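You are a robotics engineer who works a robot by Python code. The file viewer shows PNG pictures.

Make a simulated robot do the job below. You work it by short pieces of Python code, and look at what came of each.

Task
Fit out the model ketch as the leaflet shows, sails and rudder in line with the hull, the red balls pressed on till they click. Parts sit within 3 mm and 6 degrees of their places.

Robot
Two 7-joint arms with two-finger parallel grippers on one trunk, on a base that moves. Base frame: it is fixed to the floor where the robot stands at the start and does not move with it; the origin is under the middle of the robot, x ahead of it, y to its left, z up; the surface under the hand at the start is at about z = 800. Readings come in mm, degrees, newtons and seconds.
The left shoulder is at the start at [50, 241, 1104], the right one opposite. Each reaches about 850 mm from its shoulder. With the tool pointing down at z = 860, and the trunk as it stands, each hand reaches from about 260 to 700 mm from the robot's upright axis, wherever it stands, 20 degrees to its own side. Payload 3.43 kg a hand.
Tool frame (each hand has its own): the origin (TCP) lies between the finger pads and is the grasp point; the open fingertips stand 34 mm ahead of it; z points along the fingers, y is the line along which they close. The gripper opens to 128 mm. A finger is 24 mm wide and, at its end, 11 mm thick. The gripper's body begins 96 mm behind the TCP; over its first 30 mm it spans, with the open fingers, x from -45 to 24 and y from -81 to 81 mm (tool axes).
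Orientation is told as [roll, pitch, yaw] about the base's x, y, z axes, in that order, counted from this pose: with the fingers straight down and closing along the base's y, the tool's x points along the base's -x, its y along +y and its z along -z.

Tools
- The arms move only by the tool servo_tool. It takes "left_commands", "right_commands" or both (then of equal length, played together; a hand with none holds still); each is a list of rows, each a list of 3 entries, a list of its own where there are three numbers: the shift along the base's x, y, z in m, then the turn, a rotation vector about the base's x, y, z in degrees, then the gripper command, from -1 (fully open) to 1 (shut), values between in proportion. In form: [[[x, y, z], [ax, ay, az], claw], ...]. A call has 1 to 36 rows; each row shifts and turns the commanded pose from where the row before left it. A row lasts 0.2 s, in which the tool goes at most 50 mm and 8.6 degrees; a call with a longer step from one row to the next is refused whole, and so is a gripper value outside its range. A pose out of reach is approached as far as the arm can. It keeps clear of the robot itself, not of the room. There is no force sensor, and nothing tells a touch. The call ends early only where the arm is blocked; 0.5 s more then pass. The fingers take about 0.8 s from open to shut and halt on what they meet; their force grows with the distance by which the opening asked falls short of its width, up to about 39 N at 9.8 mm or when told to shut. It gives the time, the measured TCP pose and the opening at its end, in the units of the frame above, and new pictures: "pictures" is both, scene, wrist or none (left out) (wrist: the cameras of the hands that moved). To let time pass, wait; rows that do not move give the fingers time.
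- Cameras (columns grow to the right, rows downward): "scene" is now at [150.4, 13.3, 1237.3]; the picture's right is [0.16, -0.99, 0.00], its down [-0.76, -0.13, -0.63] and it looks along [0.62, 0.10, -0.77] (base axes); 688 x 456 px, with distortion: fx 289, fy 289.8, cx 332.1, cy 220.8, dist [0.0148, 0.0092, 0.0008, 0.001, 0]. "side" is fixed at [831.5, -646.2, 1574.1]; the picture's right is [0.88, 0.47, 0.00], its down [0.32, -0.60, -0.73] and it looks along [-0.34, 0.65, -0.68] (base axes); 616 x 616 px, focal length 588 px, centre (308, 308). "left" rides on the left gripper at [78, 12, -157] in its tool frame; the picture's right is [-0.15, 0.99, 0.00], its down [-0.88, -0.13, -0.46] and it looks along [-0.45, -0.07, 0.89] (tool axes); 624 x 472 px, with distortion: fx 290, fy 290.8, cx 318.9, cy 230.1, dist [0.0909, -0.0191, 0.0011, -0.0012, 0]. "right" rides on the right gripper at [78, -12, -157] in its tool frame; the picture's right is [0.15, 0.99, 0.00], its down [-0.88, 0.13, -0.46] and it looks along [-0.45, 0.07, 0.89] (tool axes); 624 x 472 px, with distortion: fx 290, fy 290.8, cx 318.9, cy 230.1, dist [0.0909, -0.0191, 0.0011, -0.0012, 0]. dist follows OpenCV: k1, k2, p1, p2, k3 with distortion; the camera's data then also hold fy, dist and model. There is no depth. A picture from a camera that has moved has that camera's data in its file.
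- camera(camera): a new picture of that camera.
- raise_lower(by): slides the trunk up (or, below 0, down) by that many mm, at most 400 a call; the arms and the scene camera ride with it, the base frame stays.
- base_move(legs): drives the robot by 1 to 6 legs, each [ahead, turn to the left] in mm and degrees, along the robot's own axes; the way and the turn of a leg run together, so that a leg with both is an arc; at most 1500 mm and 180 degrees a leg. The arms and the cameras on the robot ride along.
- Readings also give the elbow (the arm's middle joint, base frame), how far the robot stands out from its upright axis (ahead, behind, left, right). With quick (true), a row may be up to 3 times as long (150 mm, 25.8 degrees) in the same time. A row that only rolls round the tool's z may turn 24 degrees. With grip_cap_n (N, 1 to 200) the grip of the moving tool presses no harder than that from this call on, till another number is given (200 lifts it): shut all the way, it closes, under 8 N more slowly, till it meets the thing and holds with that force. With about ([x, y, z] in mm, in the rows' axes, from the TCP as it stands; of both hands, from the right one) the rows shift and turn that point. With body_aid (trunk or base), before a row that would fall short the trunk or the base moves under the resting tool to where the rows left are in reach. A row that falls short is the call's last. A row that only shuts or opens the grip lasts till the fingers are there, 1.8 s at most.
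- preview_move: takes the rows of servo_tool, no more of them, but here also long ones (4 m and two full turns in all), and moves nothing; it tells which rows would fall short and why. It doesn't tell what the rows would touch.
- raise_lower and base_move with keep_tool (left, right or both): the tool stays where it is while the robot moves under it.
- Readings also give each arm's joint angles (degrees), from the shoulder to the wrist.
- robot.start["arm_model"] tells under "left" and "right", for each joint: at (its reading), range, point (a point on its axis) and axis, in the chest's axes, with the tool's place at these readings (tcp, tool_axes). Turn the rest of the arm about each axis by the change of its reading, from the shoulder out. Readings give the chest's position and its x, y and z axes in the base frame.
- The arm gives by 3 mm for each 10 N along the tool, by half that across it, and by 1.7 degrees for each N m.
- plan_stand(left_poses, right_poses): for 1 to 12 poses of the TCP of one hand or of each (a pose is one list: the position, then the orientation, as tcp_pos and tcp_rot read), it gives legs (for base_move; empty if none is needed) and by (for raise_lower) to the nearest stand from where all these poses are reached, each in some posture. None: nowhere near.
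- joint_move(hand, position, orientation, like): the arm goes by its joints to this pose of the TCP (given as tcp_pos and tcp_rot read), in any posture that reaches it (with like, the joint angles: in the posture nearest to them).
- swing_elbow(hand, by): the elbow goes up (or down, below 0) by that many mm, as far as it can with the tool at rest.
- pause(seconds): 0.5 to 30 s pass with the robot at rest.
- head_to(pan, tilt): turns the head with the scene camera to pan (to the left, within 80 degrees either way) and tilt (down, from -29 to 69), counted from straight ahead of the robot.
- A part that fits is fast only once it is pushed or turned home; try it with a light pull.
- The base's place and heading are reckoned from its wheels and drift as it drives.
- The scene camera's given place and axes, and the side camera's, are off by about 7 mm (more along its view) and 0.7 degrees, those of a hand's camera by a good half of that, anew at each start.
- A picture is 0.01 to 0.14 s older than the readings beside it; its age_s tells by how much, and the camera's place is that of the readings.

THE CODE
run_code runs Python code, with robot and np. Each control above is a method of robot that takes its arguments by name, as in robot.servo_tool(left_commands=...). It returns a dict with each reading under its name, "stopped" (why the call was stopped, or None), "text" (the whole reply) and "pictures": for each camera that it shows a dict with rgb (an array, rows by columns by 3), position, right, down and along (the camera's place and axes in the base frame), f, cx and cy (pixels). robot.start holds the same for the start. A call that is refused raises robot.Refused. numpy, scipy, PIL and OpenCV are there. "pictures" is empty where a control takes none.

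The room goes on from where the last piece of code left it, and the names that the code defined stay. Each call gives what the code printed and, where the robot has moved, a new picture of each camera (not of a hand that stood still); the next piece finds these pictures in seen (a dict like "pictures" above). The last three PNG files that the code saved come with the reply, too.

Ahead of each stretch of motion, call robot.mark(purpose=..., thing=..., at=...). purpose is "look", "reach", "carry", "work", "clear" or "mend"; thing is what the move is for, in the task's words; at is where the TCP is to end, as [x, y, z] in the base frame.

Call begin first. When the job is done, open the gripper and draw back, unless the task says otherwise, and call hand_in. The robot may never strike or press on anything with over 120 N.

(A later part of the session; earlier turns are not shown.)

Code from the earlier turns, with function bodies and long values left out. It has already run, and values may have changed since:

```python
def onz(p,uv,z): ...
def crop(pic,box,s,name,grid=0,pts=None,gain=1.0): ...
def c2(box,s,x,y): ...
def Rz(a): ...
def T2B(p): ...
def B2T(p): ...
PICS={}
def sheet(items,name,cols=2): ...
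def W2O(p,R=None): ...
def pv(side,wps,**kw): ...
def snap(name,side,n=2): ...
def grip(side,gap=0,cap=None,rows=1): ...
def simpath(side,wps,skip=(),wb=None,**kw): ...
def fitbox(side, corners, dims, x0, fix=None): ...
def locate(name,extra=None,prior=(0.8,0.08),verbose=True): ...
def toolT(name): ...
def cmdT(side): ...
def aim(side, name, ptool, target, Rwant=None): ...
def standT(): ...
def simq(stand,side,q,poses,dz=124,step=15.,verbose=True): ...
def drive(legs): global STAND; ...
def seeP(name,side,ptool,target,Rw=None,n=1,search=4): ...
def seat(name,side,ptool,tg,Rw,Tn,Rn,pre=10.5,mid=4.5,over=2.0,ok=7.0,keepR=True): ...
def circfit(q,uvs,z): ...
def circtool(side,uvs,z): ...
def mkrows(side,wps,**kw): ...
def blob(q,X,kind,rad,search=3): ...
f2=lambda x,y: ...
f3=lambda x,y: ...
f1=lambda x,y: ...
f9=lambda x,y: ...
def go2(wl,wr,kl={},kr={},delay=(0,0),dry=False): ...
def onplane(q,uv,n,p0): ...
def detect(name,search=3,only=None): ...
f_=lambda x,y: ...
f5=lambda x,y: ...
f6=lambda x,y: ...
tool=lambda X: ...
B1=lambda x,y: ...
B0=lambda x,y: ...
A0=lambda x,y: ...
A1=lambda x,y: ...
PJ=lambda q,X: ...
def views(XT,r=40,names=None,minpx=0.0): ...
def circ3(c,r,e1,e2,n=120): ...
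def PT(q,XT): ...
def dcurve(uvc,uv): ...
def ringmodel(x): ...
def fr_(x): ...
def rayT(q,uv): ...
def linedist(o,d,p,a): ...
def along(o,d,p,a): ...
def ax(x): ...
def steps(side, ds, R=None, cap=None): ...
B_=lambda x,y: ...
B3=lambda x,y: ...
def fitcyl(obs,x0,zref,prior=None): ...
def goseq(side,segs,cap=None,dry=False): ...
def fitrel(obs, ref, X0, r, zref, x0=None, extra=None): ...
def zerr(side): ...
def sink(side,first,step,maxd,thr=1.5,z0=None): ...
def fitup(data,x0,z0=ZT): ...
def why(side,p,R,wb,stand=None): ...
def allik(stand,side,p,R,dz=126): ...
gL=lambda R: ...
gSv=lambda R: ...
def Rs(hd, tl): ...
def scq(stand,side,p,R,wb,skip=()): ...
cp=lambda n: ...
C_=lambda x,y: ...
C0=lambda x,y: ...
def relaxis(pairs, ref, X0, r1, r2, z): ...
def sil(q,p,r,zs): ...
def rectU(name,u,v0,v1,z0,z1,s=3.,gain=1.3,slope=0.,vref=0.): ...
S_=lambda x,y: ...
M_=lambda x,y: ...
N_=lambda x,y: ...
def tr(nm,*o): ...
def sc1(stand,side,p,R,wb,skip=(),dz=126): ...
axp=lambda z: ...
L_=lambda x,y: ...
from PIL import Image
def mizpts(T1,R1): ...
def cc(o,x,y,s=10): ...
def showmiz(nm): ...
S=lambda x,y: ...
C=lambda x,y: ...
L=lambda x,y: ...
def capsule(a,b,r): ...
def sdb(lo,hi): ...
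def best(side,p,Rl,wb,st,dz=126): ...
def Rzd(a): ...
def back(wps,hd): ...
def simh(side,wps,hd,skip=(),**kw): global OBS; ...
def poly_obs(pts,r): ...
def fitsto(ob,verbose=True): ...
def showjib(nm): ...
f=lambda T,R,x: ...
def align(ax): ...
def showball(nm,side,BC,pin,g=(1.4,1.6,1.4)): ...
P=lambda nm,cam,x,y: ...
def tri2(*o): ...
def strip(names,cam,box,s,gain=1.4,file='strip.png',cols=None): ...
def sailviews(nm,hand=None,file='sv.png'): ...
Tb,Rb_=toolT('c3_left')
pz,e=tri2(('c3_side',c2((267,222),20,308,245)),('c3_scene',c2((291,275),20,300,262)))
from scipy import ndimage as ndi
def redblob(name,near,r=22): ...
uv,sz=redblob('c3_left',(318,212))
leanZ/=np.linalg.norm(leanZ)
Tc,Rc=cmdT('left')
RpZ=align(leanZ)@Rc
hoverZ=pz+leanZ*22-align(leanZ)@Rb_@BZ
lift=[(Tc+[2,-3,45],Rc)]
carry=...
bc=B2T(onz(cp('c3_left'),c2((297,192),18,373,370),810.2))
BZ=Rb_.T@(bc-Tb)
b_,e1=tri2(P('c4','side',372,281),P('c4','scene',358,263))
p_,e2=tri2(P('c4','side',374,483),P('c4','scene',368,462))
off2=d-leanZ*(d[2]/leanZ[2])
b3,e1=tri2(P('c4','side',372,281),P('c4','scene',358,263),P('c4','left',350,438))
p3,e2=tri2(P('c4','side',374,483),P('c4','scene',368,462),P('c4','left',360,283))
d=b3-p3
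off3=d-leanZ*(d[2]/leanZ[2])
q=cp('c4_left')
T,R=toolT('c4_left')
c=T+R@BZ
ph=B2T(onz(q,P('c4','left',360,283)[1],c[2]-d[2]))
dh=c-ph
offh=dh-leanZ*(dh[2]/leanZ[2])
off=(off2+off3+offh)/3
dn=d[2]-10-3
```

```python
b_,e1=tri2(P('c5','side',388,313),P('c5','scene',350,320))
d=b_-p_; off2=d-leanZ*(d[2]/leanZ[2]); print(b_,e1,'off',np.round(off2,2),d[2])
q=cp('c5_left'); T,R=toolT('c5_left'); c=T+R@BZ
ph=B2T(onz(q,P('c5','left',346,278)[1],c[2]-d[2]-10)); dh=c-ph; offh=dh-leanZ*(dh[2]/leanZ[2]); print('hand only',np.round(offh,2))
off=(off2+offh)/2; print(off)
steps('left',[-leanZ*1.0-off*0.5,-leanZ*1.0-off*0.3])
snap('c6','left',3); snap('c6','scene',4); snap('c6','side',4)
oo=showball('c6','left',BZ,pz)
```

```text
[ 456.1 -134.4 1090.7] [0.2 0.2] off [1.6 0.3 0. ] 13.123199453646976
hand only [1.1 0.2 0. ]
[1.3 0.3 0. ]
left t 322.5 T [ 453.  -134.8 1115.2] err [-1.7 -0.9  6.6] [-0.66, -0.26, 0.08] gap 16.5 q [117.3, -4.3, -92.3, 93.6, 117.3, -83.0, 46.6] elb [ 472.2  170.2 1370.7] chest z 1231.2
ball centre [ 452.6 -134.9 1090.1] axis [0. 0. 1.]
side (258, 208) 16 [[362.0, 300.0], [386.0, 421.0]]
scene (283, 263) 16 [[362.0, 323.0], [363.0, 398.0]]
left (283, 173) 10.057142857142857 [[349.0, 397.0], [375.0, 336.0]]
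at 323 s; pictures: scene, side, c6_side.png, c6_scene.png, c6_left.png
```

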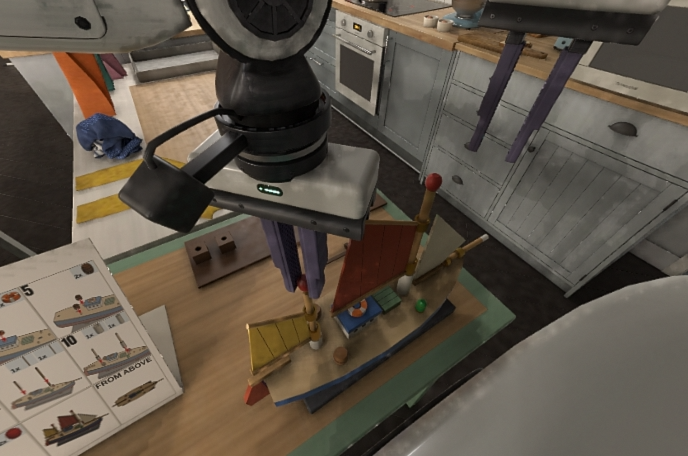

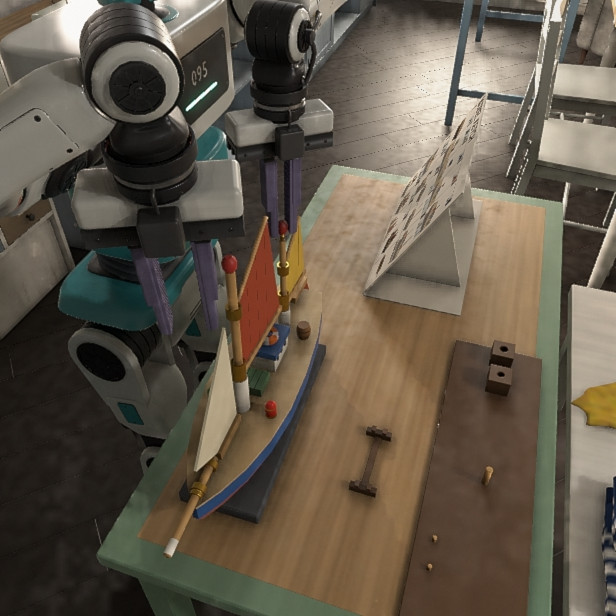

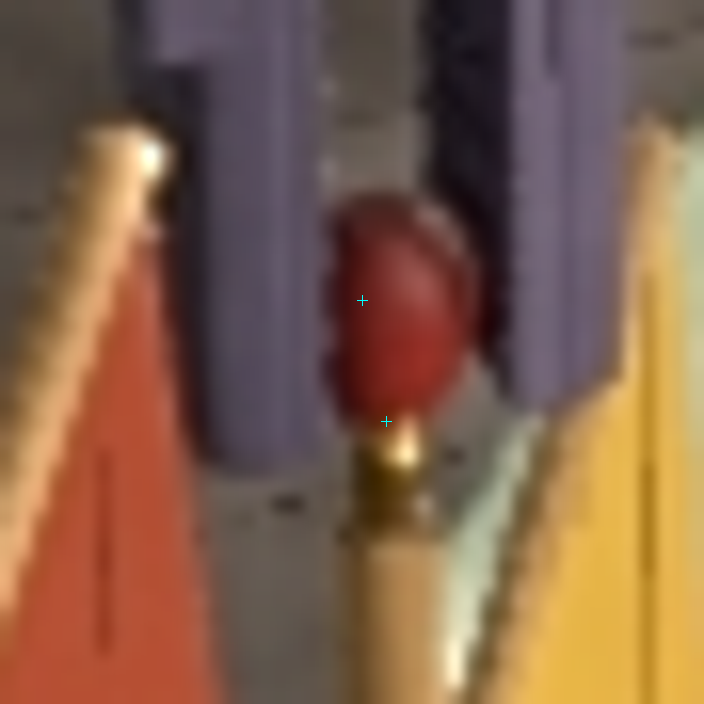

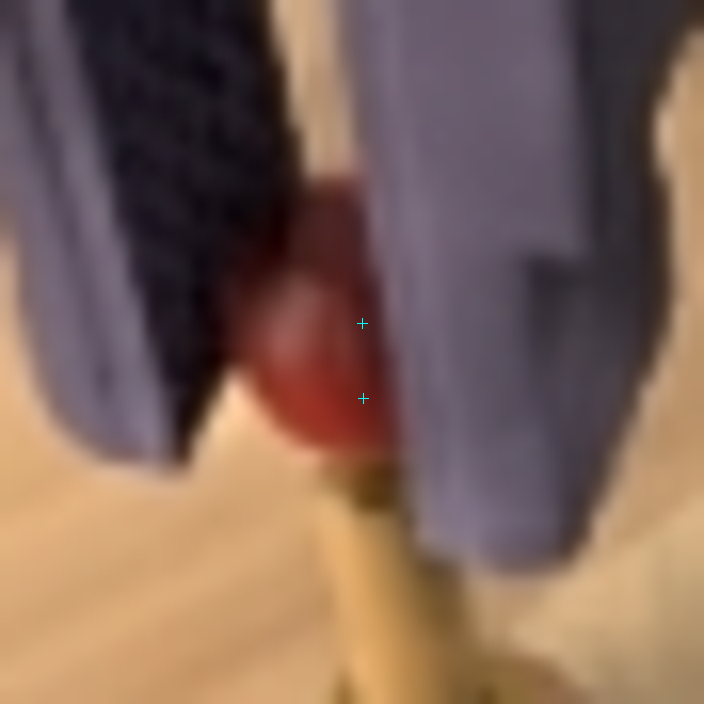

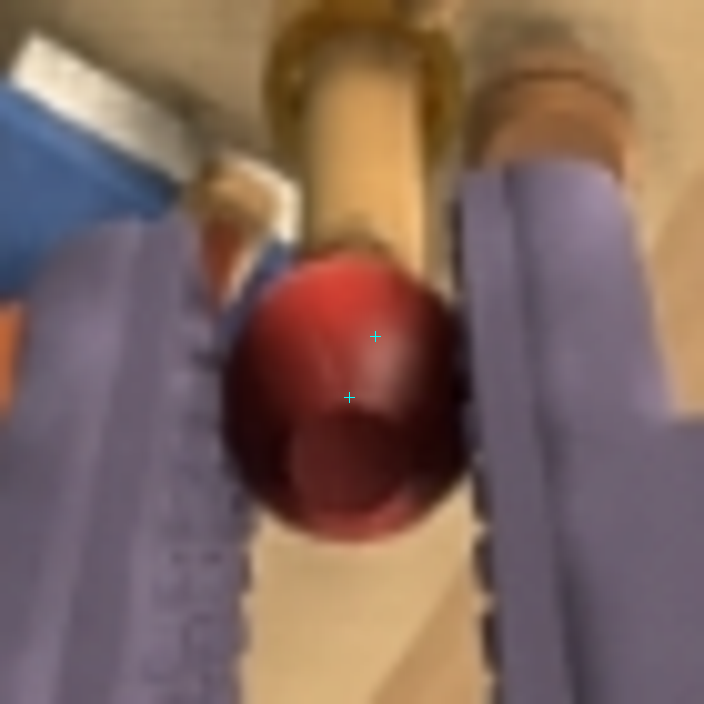

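```python
robot.mark(purpose='work',thing='red ball',at=W2O(T2B(hoverZ-leanZ*22)).tolist())
z0=zerr('left'); print('z0',z0)
steps('left',[-leanZ*2+[0.2,0.2,0],-leanZ*2,-leanZ*2,-leanZ*2])
snap('c7','left',3); snap('c7','scene',4); snap('c7','side',4)
print(zerr('left'))
oo=showball('c7','left',BZ,pz)
```

```text
z0 6.631183181189499
left t 323.6 T [ 455.4 -134.4 1107.2] err [ 0.5 -0.5  6.6] [-0.66, -0.26, 0.08] gap 16.5 q [116.5, -4.2, -93.0, 94.2, 116.5, -82.2, 46.9] elb [ 471.2  172.1 1370.7] chest z 1231.3
6.628406193687624
ball centre [ 455.2 -134.5 1082.1] axis [0. 0. 1.]
side (259, 210) 16 [[377.0, 344.0], [370.0, 389.0]]
scene (282, 264) 16 [[364.0, 344.0], [379.0, 383.0]]
left (281, 175) 10.057142857142857 [[369.0, 377.0], [358.0, 349.0]]
at 324 s; pictures: scene, left, side, c7_side.png, c7_scene.png, c7_left.png
```

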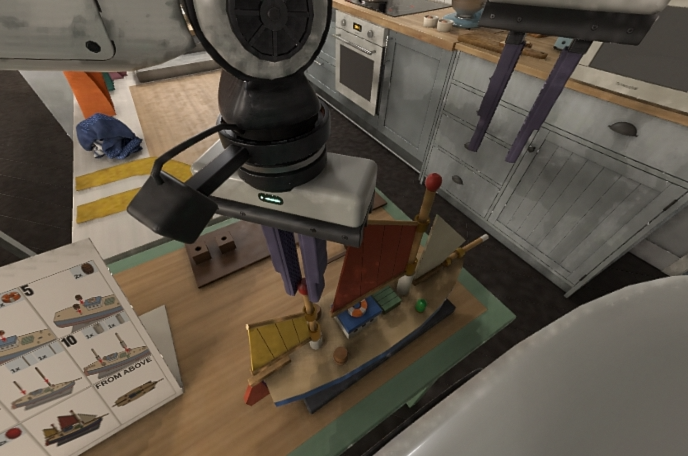

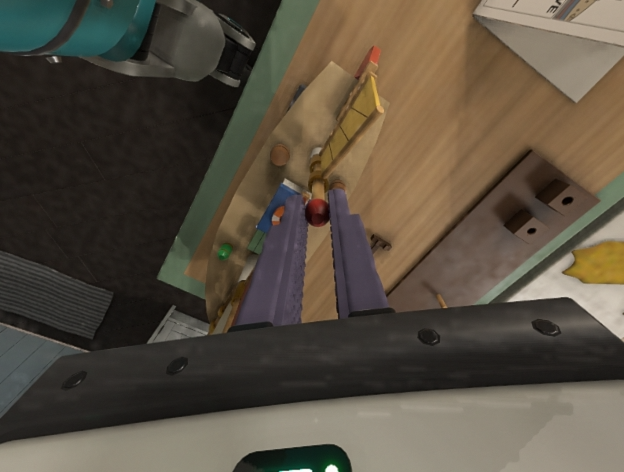

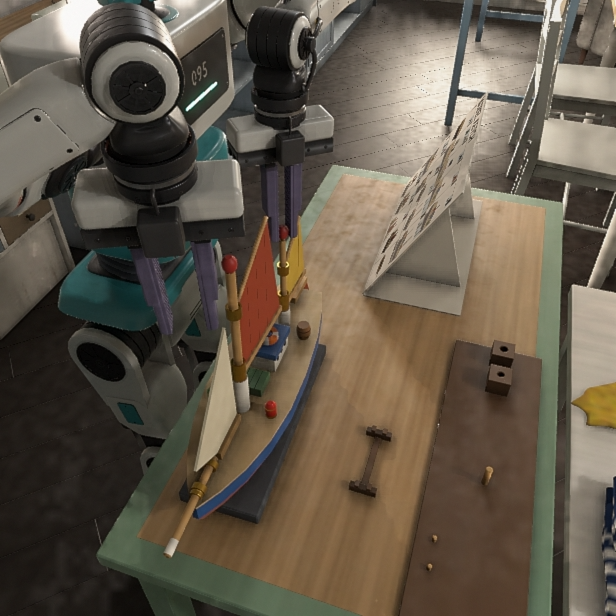

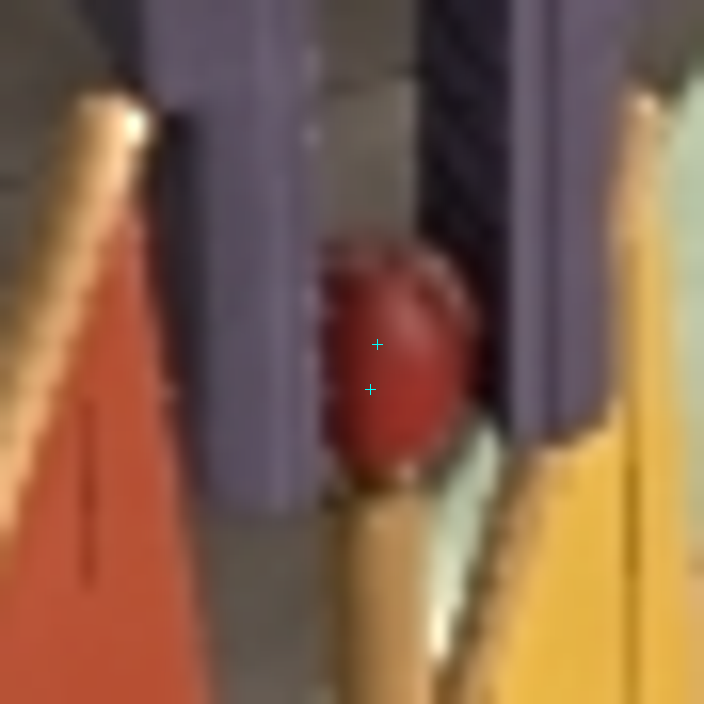

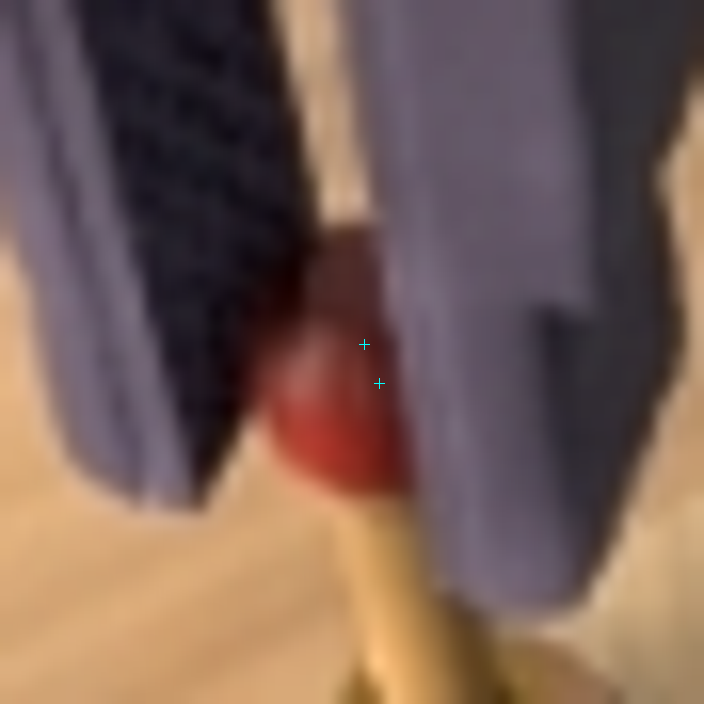

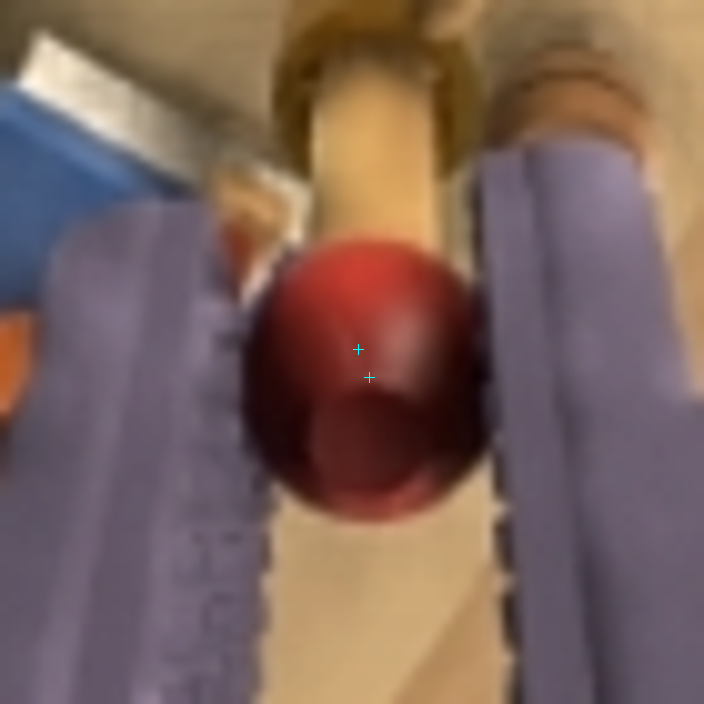

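```python
steps('left',[-leanZ*1.75]*6)
snap('c8','left',3); snap('c8','scene',4); snap('c8','side',4)
T,R=toolT('c8_left'); print(zerr('left'),np.round(T+R@BZ,2))
nn=['c4','c7','c8']
strip(nn,'side',(270,210,298,258),14,1.6,file='s1.png'); strip(nn,'scene',(289,266,321,314),14,1.6,file='s2.png'); strip(nn,'left',(297,180,339,232),10,file='s3.png')
sheet([Image.open('s1.png').copy(),Image.open('s2.png').copy()],'s12.png',1)
```

```text
left t 324.9 T [ 453.9 -133.2 1103.1] err [-1.   0.9 13. ] [-0.82, -0.39, 0.08] gap 16.5 q [115.9, -4.2, -93.4, 94.7, 115.7, -81.5, 47.1] elb [ 477.8  169.8 1366. ] chest z 1232.0
13.024761397590964 [ 453.8 -134.  1077.3]
at 325 s; pictures: scene, left, side, t.png, s3.png, s12.png
```

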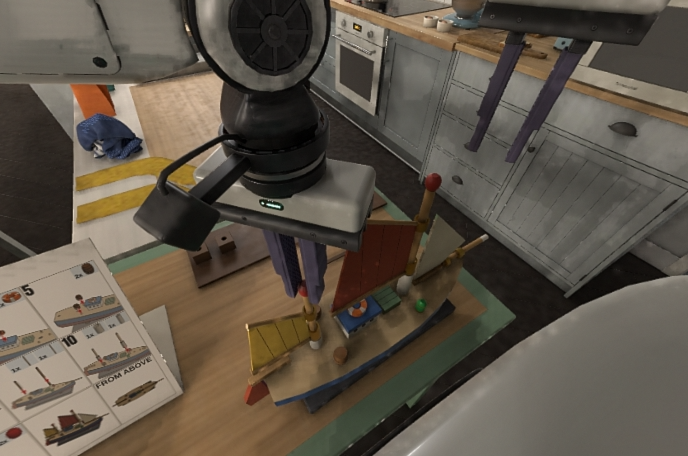

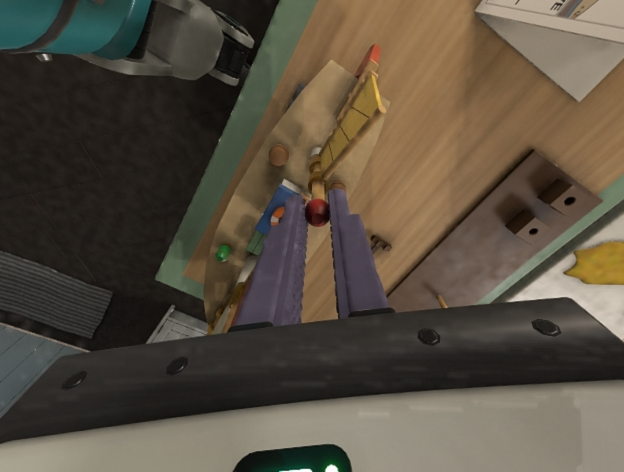

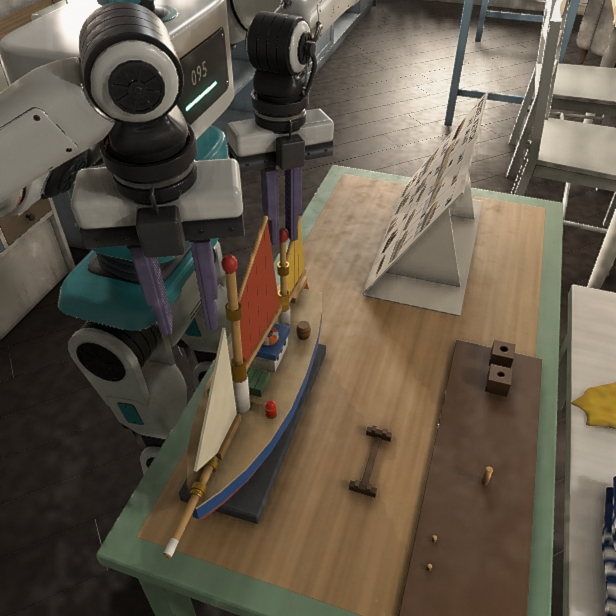

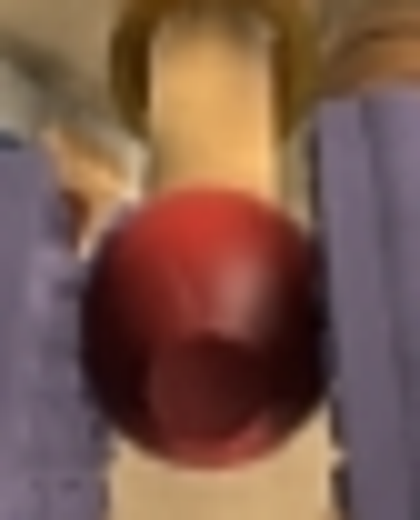

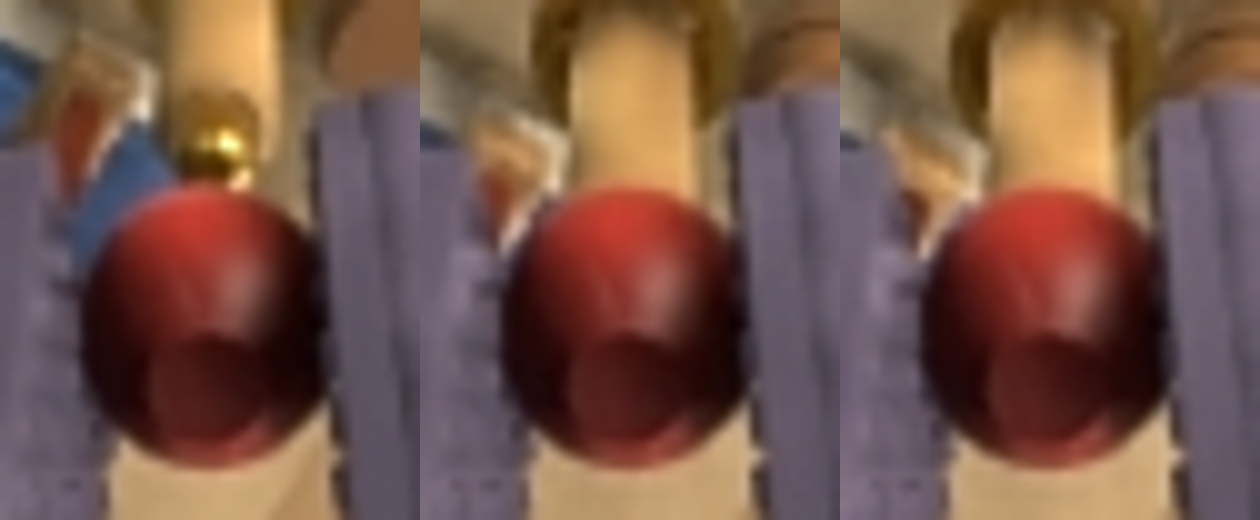

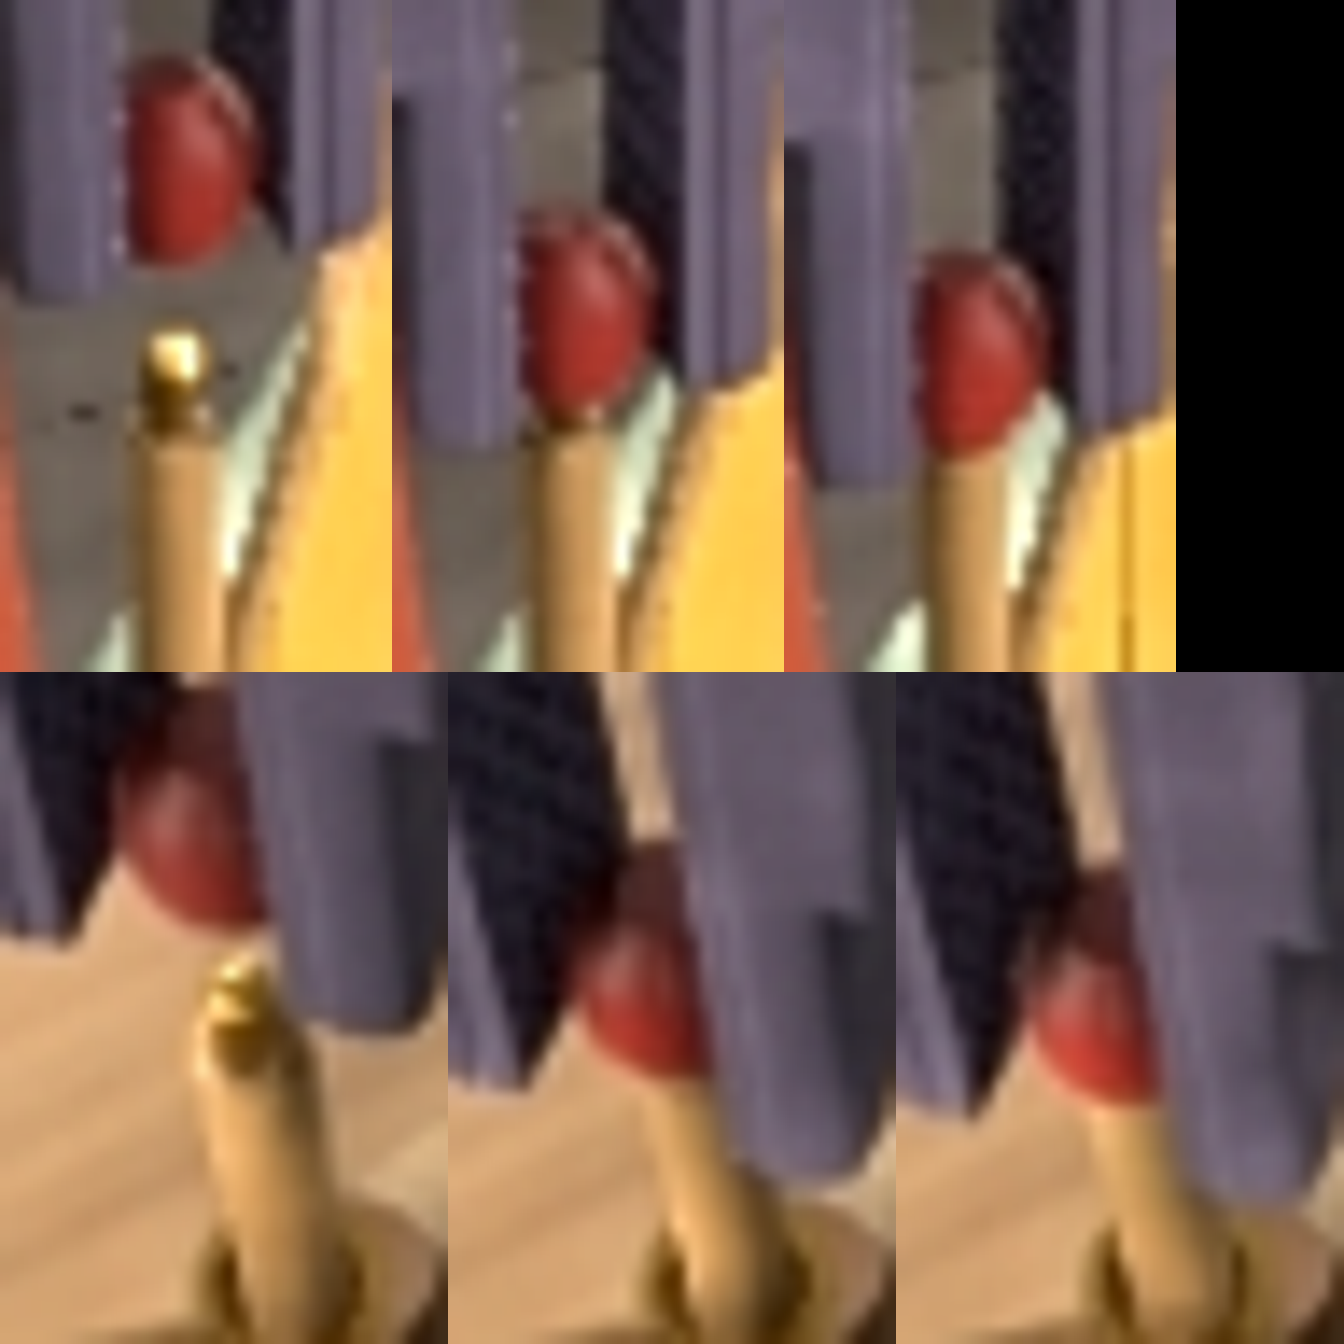

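```python
steps('left',[leanZ*3.5,leanZ*3.5,leanZ*2.5,leanZ*2])
snap('c9','left',3); snap('c9','scene',4); snap('c9','side',4)
T,R=toolT('c9_left'); print(zerr('left'),np.round(T+R@BZ,2))
nn=['c7','c8','c9']
strip(nn,'side',(270,220,298,280),16,1.6,file='s1.png'); strip(nn,'scene',(289,274,321,322),14,1.6,file='s2.png')
```

```text
left t 326.1 T [ 454.5 -134.7 1109.2] err [-0.4 -0.9  7.6] [-0.59, -0.19, 0.08] gap 16.5 q [116.3, -4.2, -92.7, 94.1, 116.3, -82.5, 46.8] elb [ 476.4  173.8 1368.3] chest z 1232.2
7.628753317126211 [ 454.5 -134.6 1083.4]
at 326 s; pictures: scene, left, side, s1.png, t.png, s2.png
```

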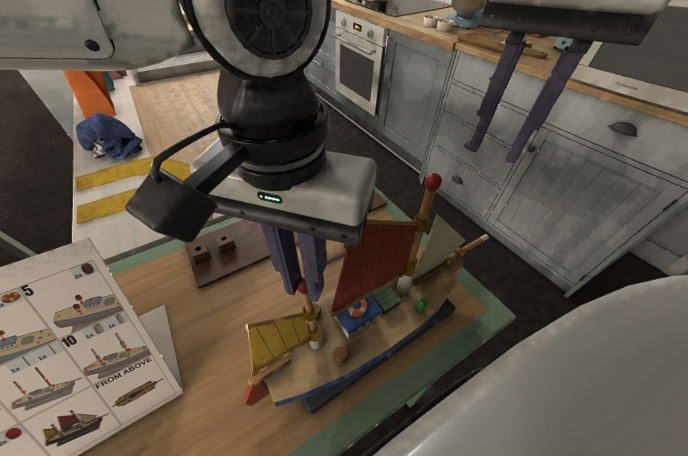

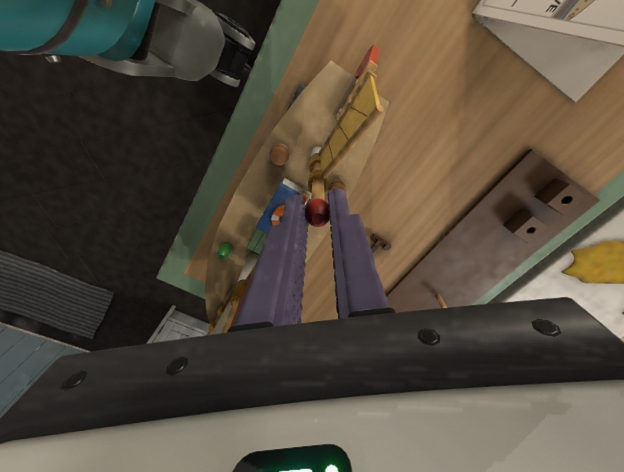

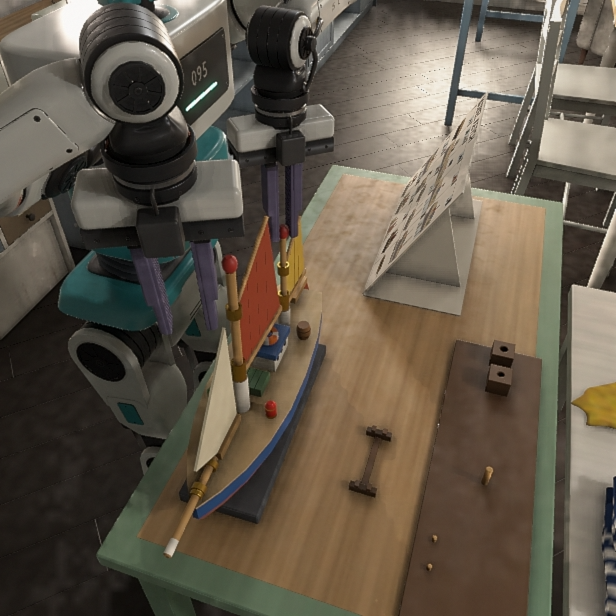

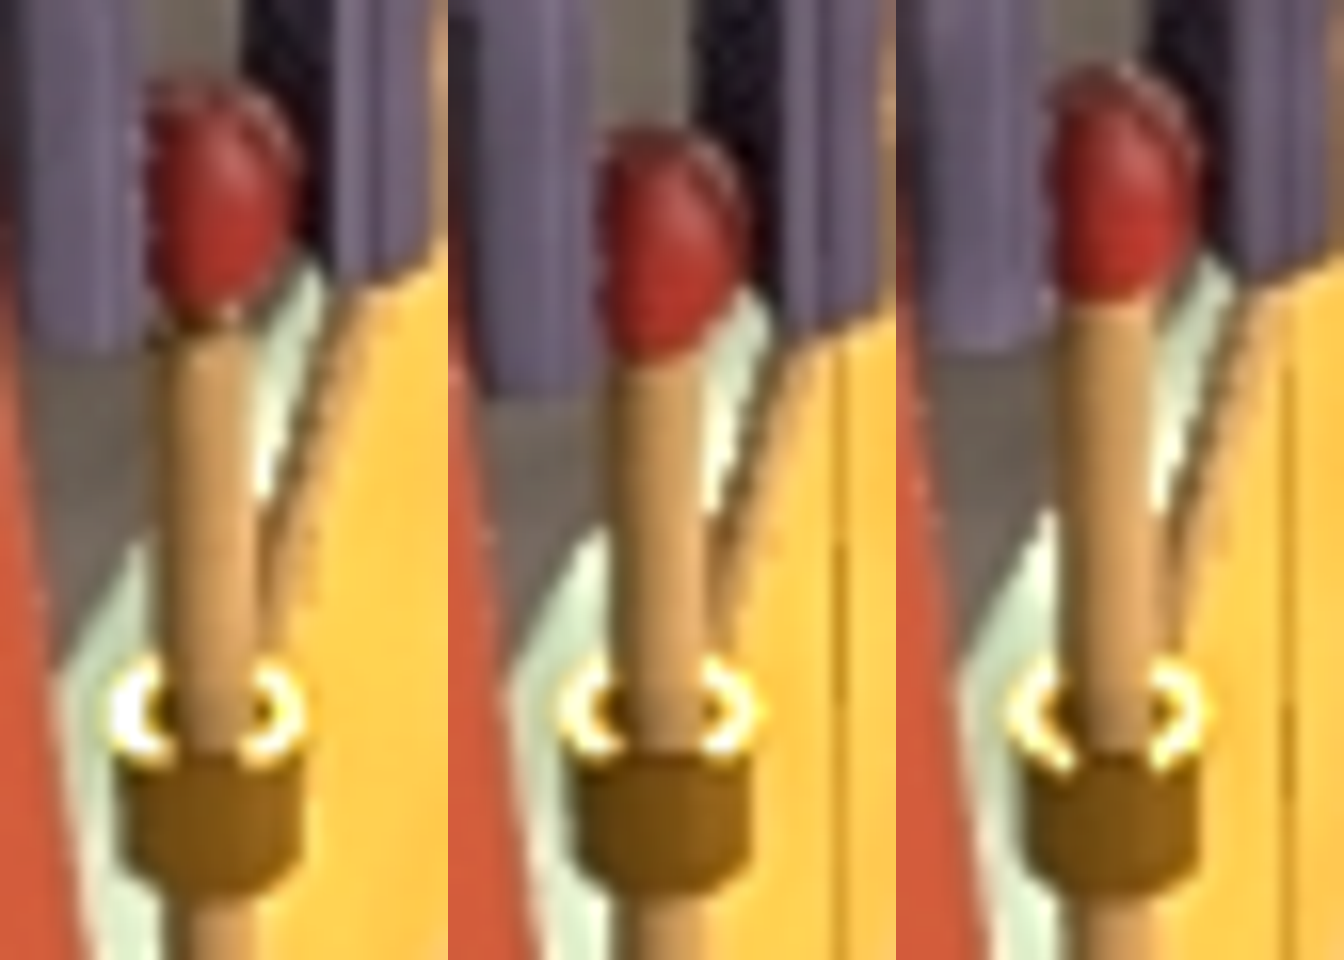

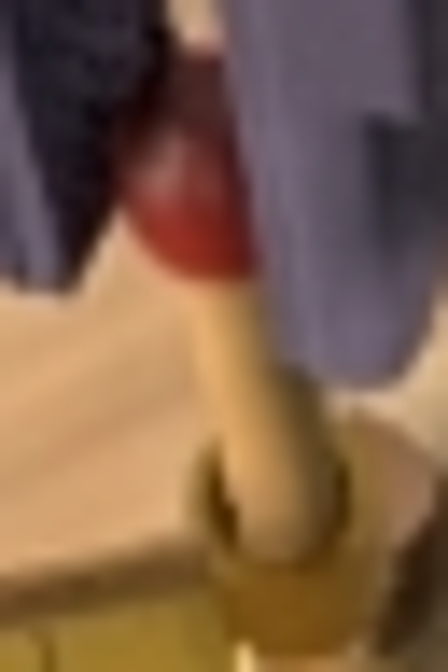

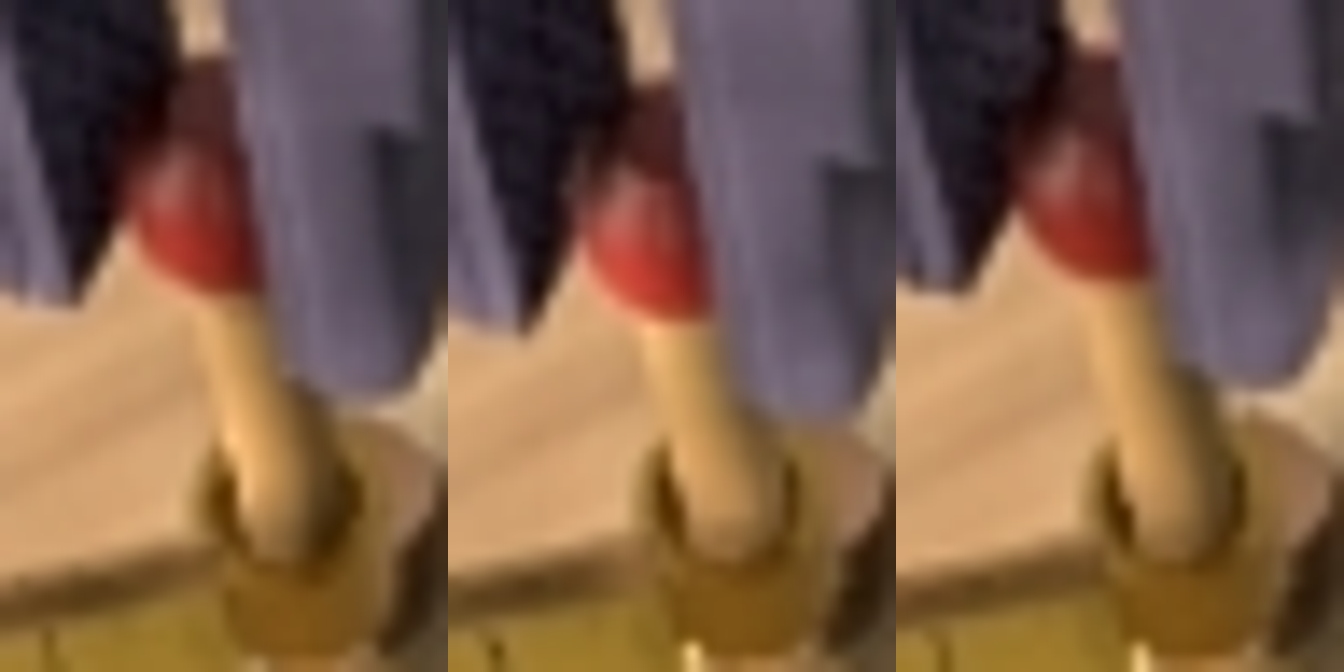

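```python
z0=zerr('left')
steps('left',[-leanZ*3+[-0.3,0,0],-leanZ*2.5+[-0.2,0,0],-leanZ*2])
print(z0,zerr('left'))
snap('d0','left',3); snap('d0','scene',4); snap('d0','side',4)
O=sailviews('d0','left')
```

```text
left t 327.0 T [ 455.1 -133.1 1102. ] err [0.7 0.9 7.9] [-0.66, -0.26, -0.02] gap 16.5 q [115.8, -4.3, -93.2, 94.6, 115.6, -81.9, 47.2] elb [ 476.9  171.  1364.1] chest z 1232.3
7.628753317126211 7.92614989134313
at 327 s; pictures: scene, left, side, t.png, sv.png
```

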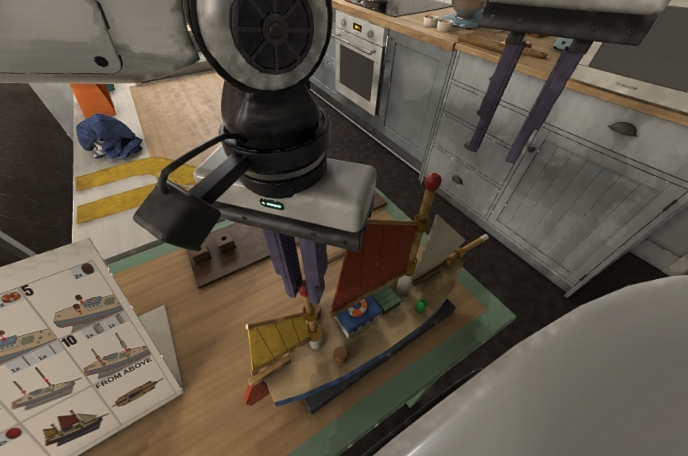

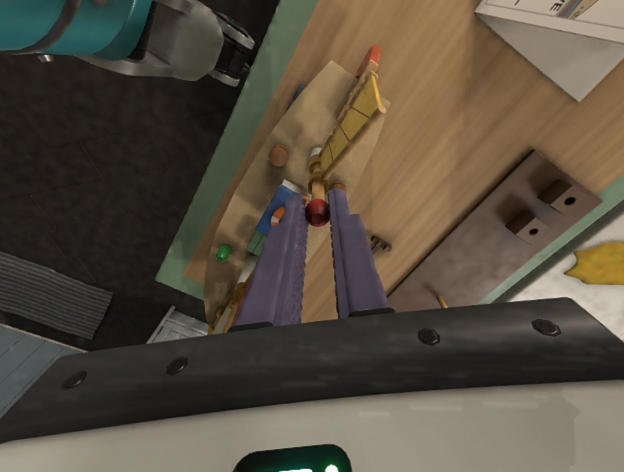

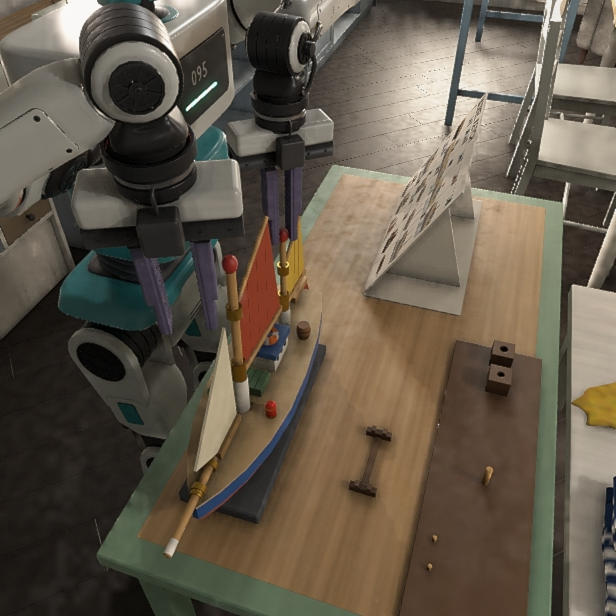

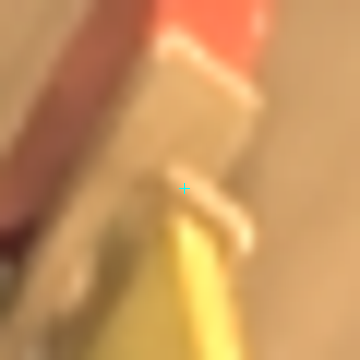

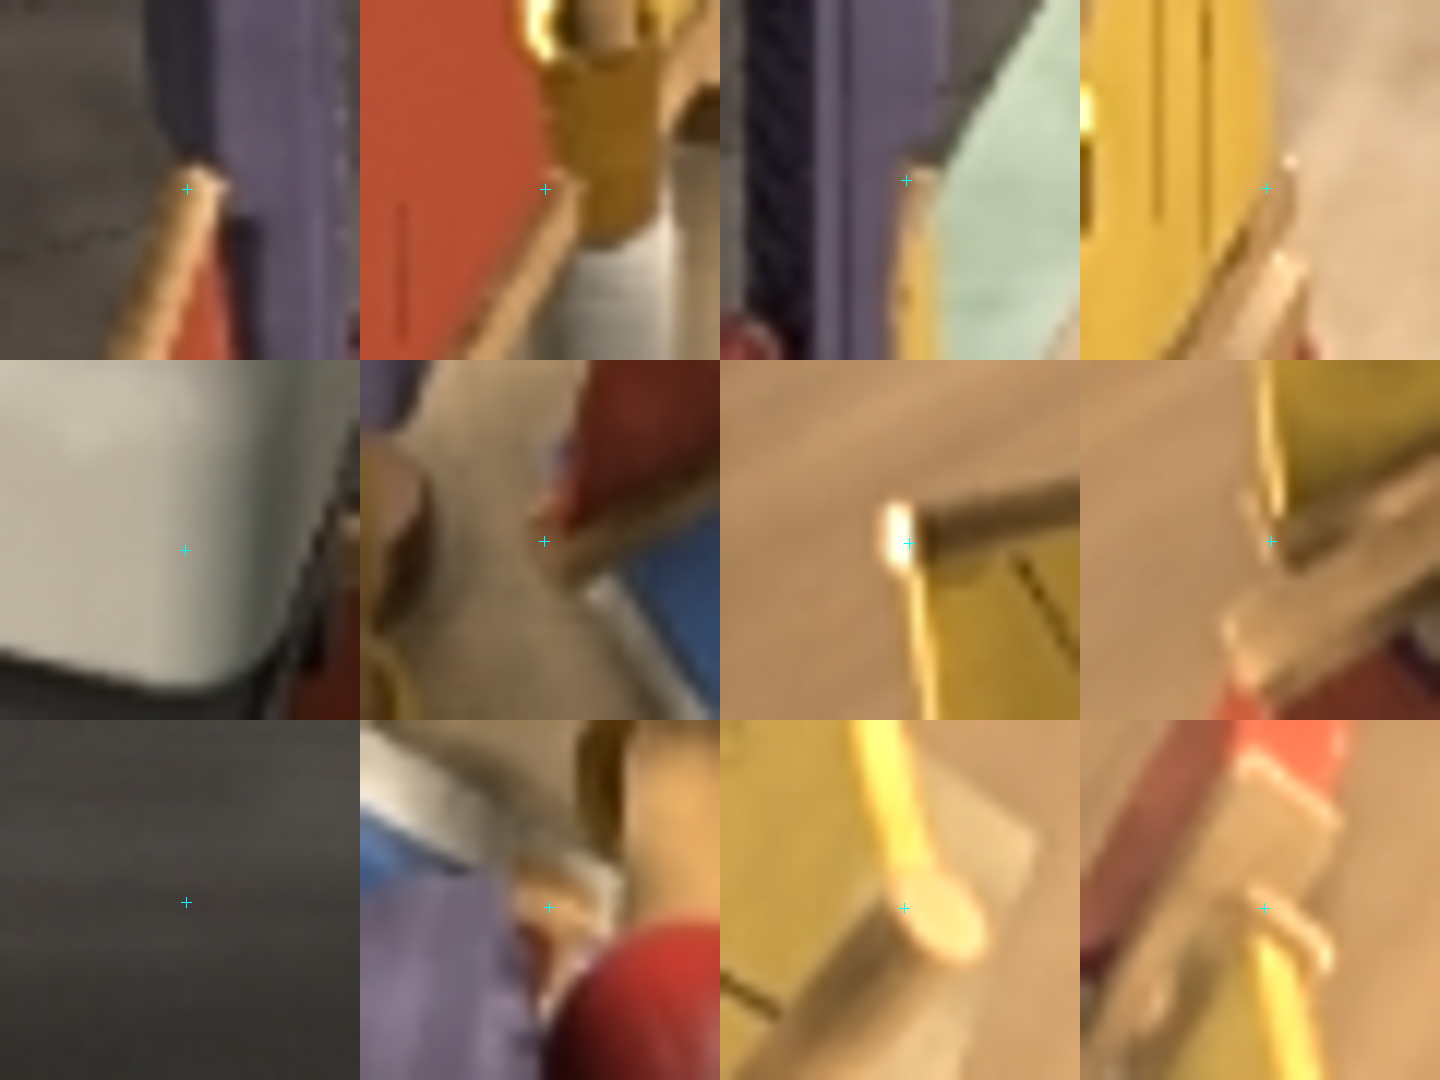

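```python
Tc,Rc=cmdT('left')
wl=[(Tc+[0,3,34],Rc),(Tc+[0,50,85],Rc),(np.array([455,20,1195.]),Rc)]
simpath('left',wl,skip=('table',)); pv('left',wl)
robot.mark(purpose='clear',thing='red ball',at=W2O(T2B(wl[-1][0])).tolist())
grip('left',34)
goseq('left',[(wl[:1],dict(v=18)),(wl[1:],dict(v=35))])
snap('d1','left',3); snap('d1','scene',5); snap('d1','side',5); snap('d1','right',3)
crop(PICS['d1_side'],(150,200,350,570),3.5,'d1_side.png',gain=1.25)
crop(PICS['d1_scene'],(230,160,510,420),5,'d1_scene.png',gain=1.6)
crop(PICS['d1_left'],(120,100,420,350),4.5,'d1_left.png',gain=1.25)
```

```text
[ 454.4 -131.8 1112.6] [116.6  -4.4 -92.4  93.4 116.9 -83.6  46.4] mainP 70
[ 454.4  -89.4 1170.9] [120.9   3.6 -87.3  96.7 121.8 -89.9  44.6] mainP 136
[ 454.8  -18.4 1189.1] [122.2  16.5 -85.7 106.2 124.1 -92.9  42.5] mainP 191
[ 455.    17.  1194.5] [121.8  23.  -84.3 110.3 124.6 -95.2  41.2] mainP 219
[ 455.   20. 1195.] [122.   23.6 -84.4 110.6 124.8 -95.2  40.9] mainP 222
8 every row is in reach
left t 327.8 T [ 454.  -134.  1100.7] err [-0.3  0.1  6.6] [-0.66, -0.26, -0.02] gap 34.6 q [115.7, -4.3, -93.3, 94.7, 115.5, -81.8, 47.2] elb [ 474.8  170.1 1364.1] chest z 1232.2
left t 330.2 T [ 453.    22.  1201.2] err [-2.   2.   6.2] [-0.66, -0.26, -0.02] gap 34.6 q [123.1, 24.5, -84.3, 110.9, 125.7, -95.0, 40.6] elb [ 440.3  325.6 1390.9] chest z 1232.0
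at 330 s; pictures: scene, left, side, d1_side.png, d1_scene.png, d1_left.png
```

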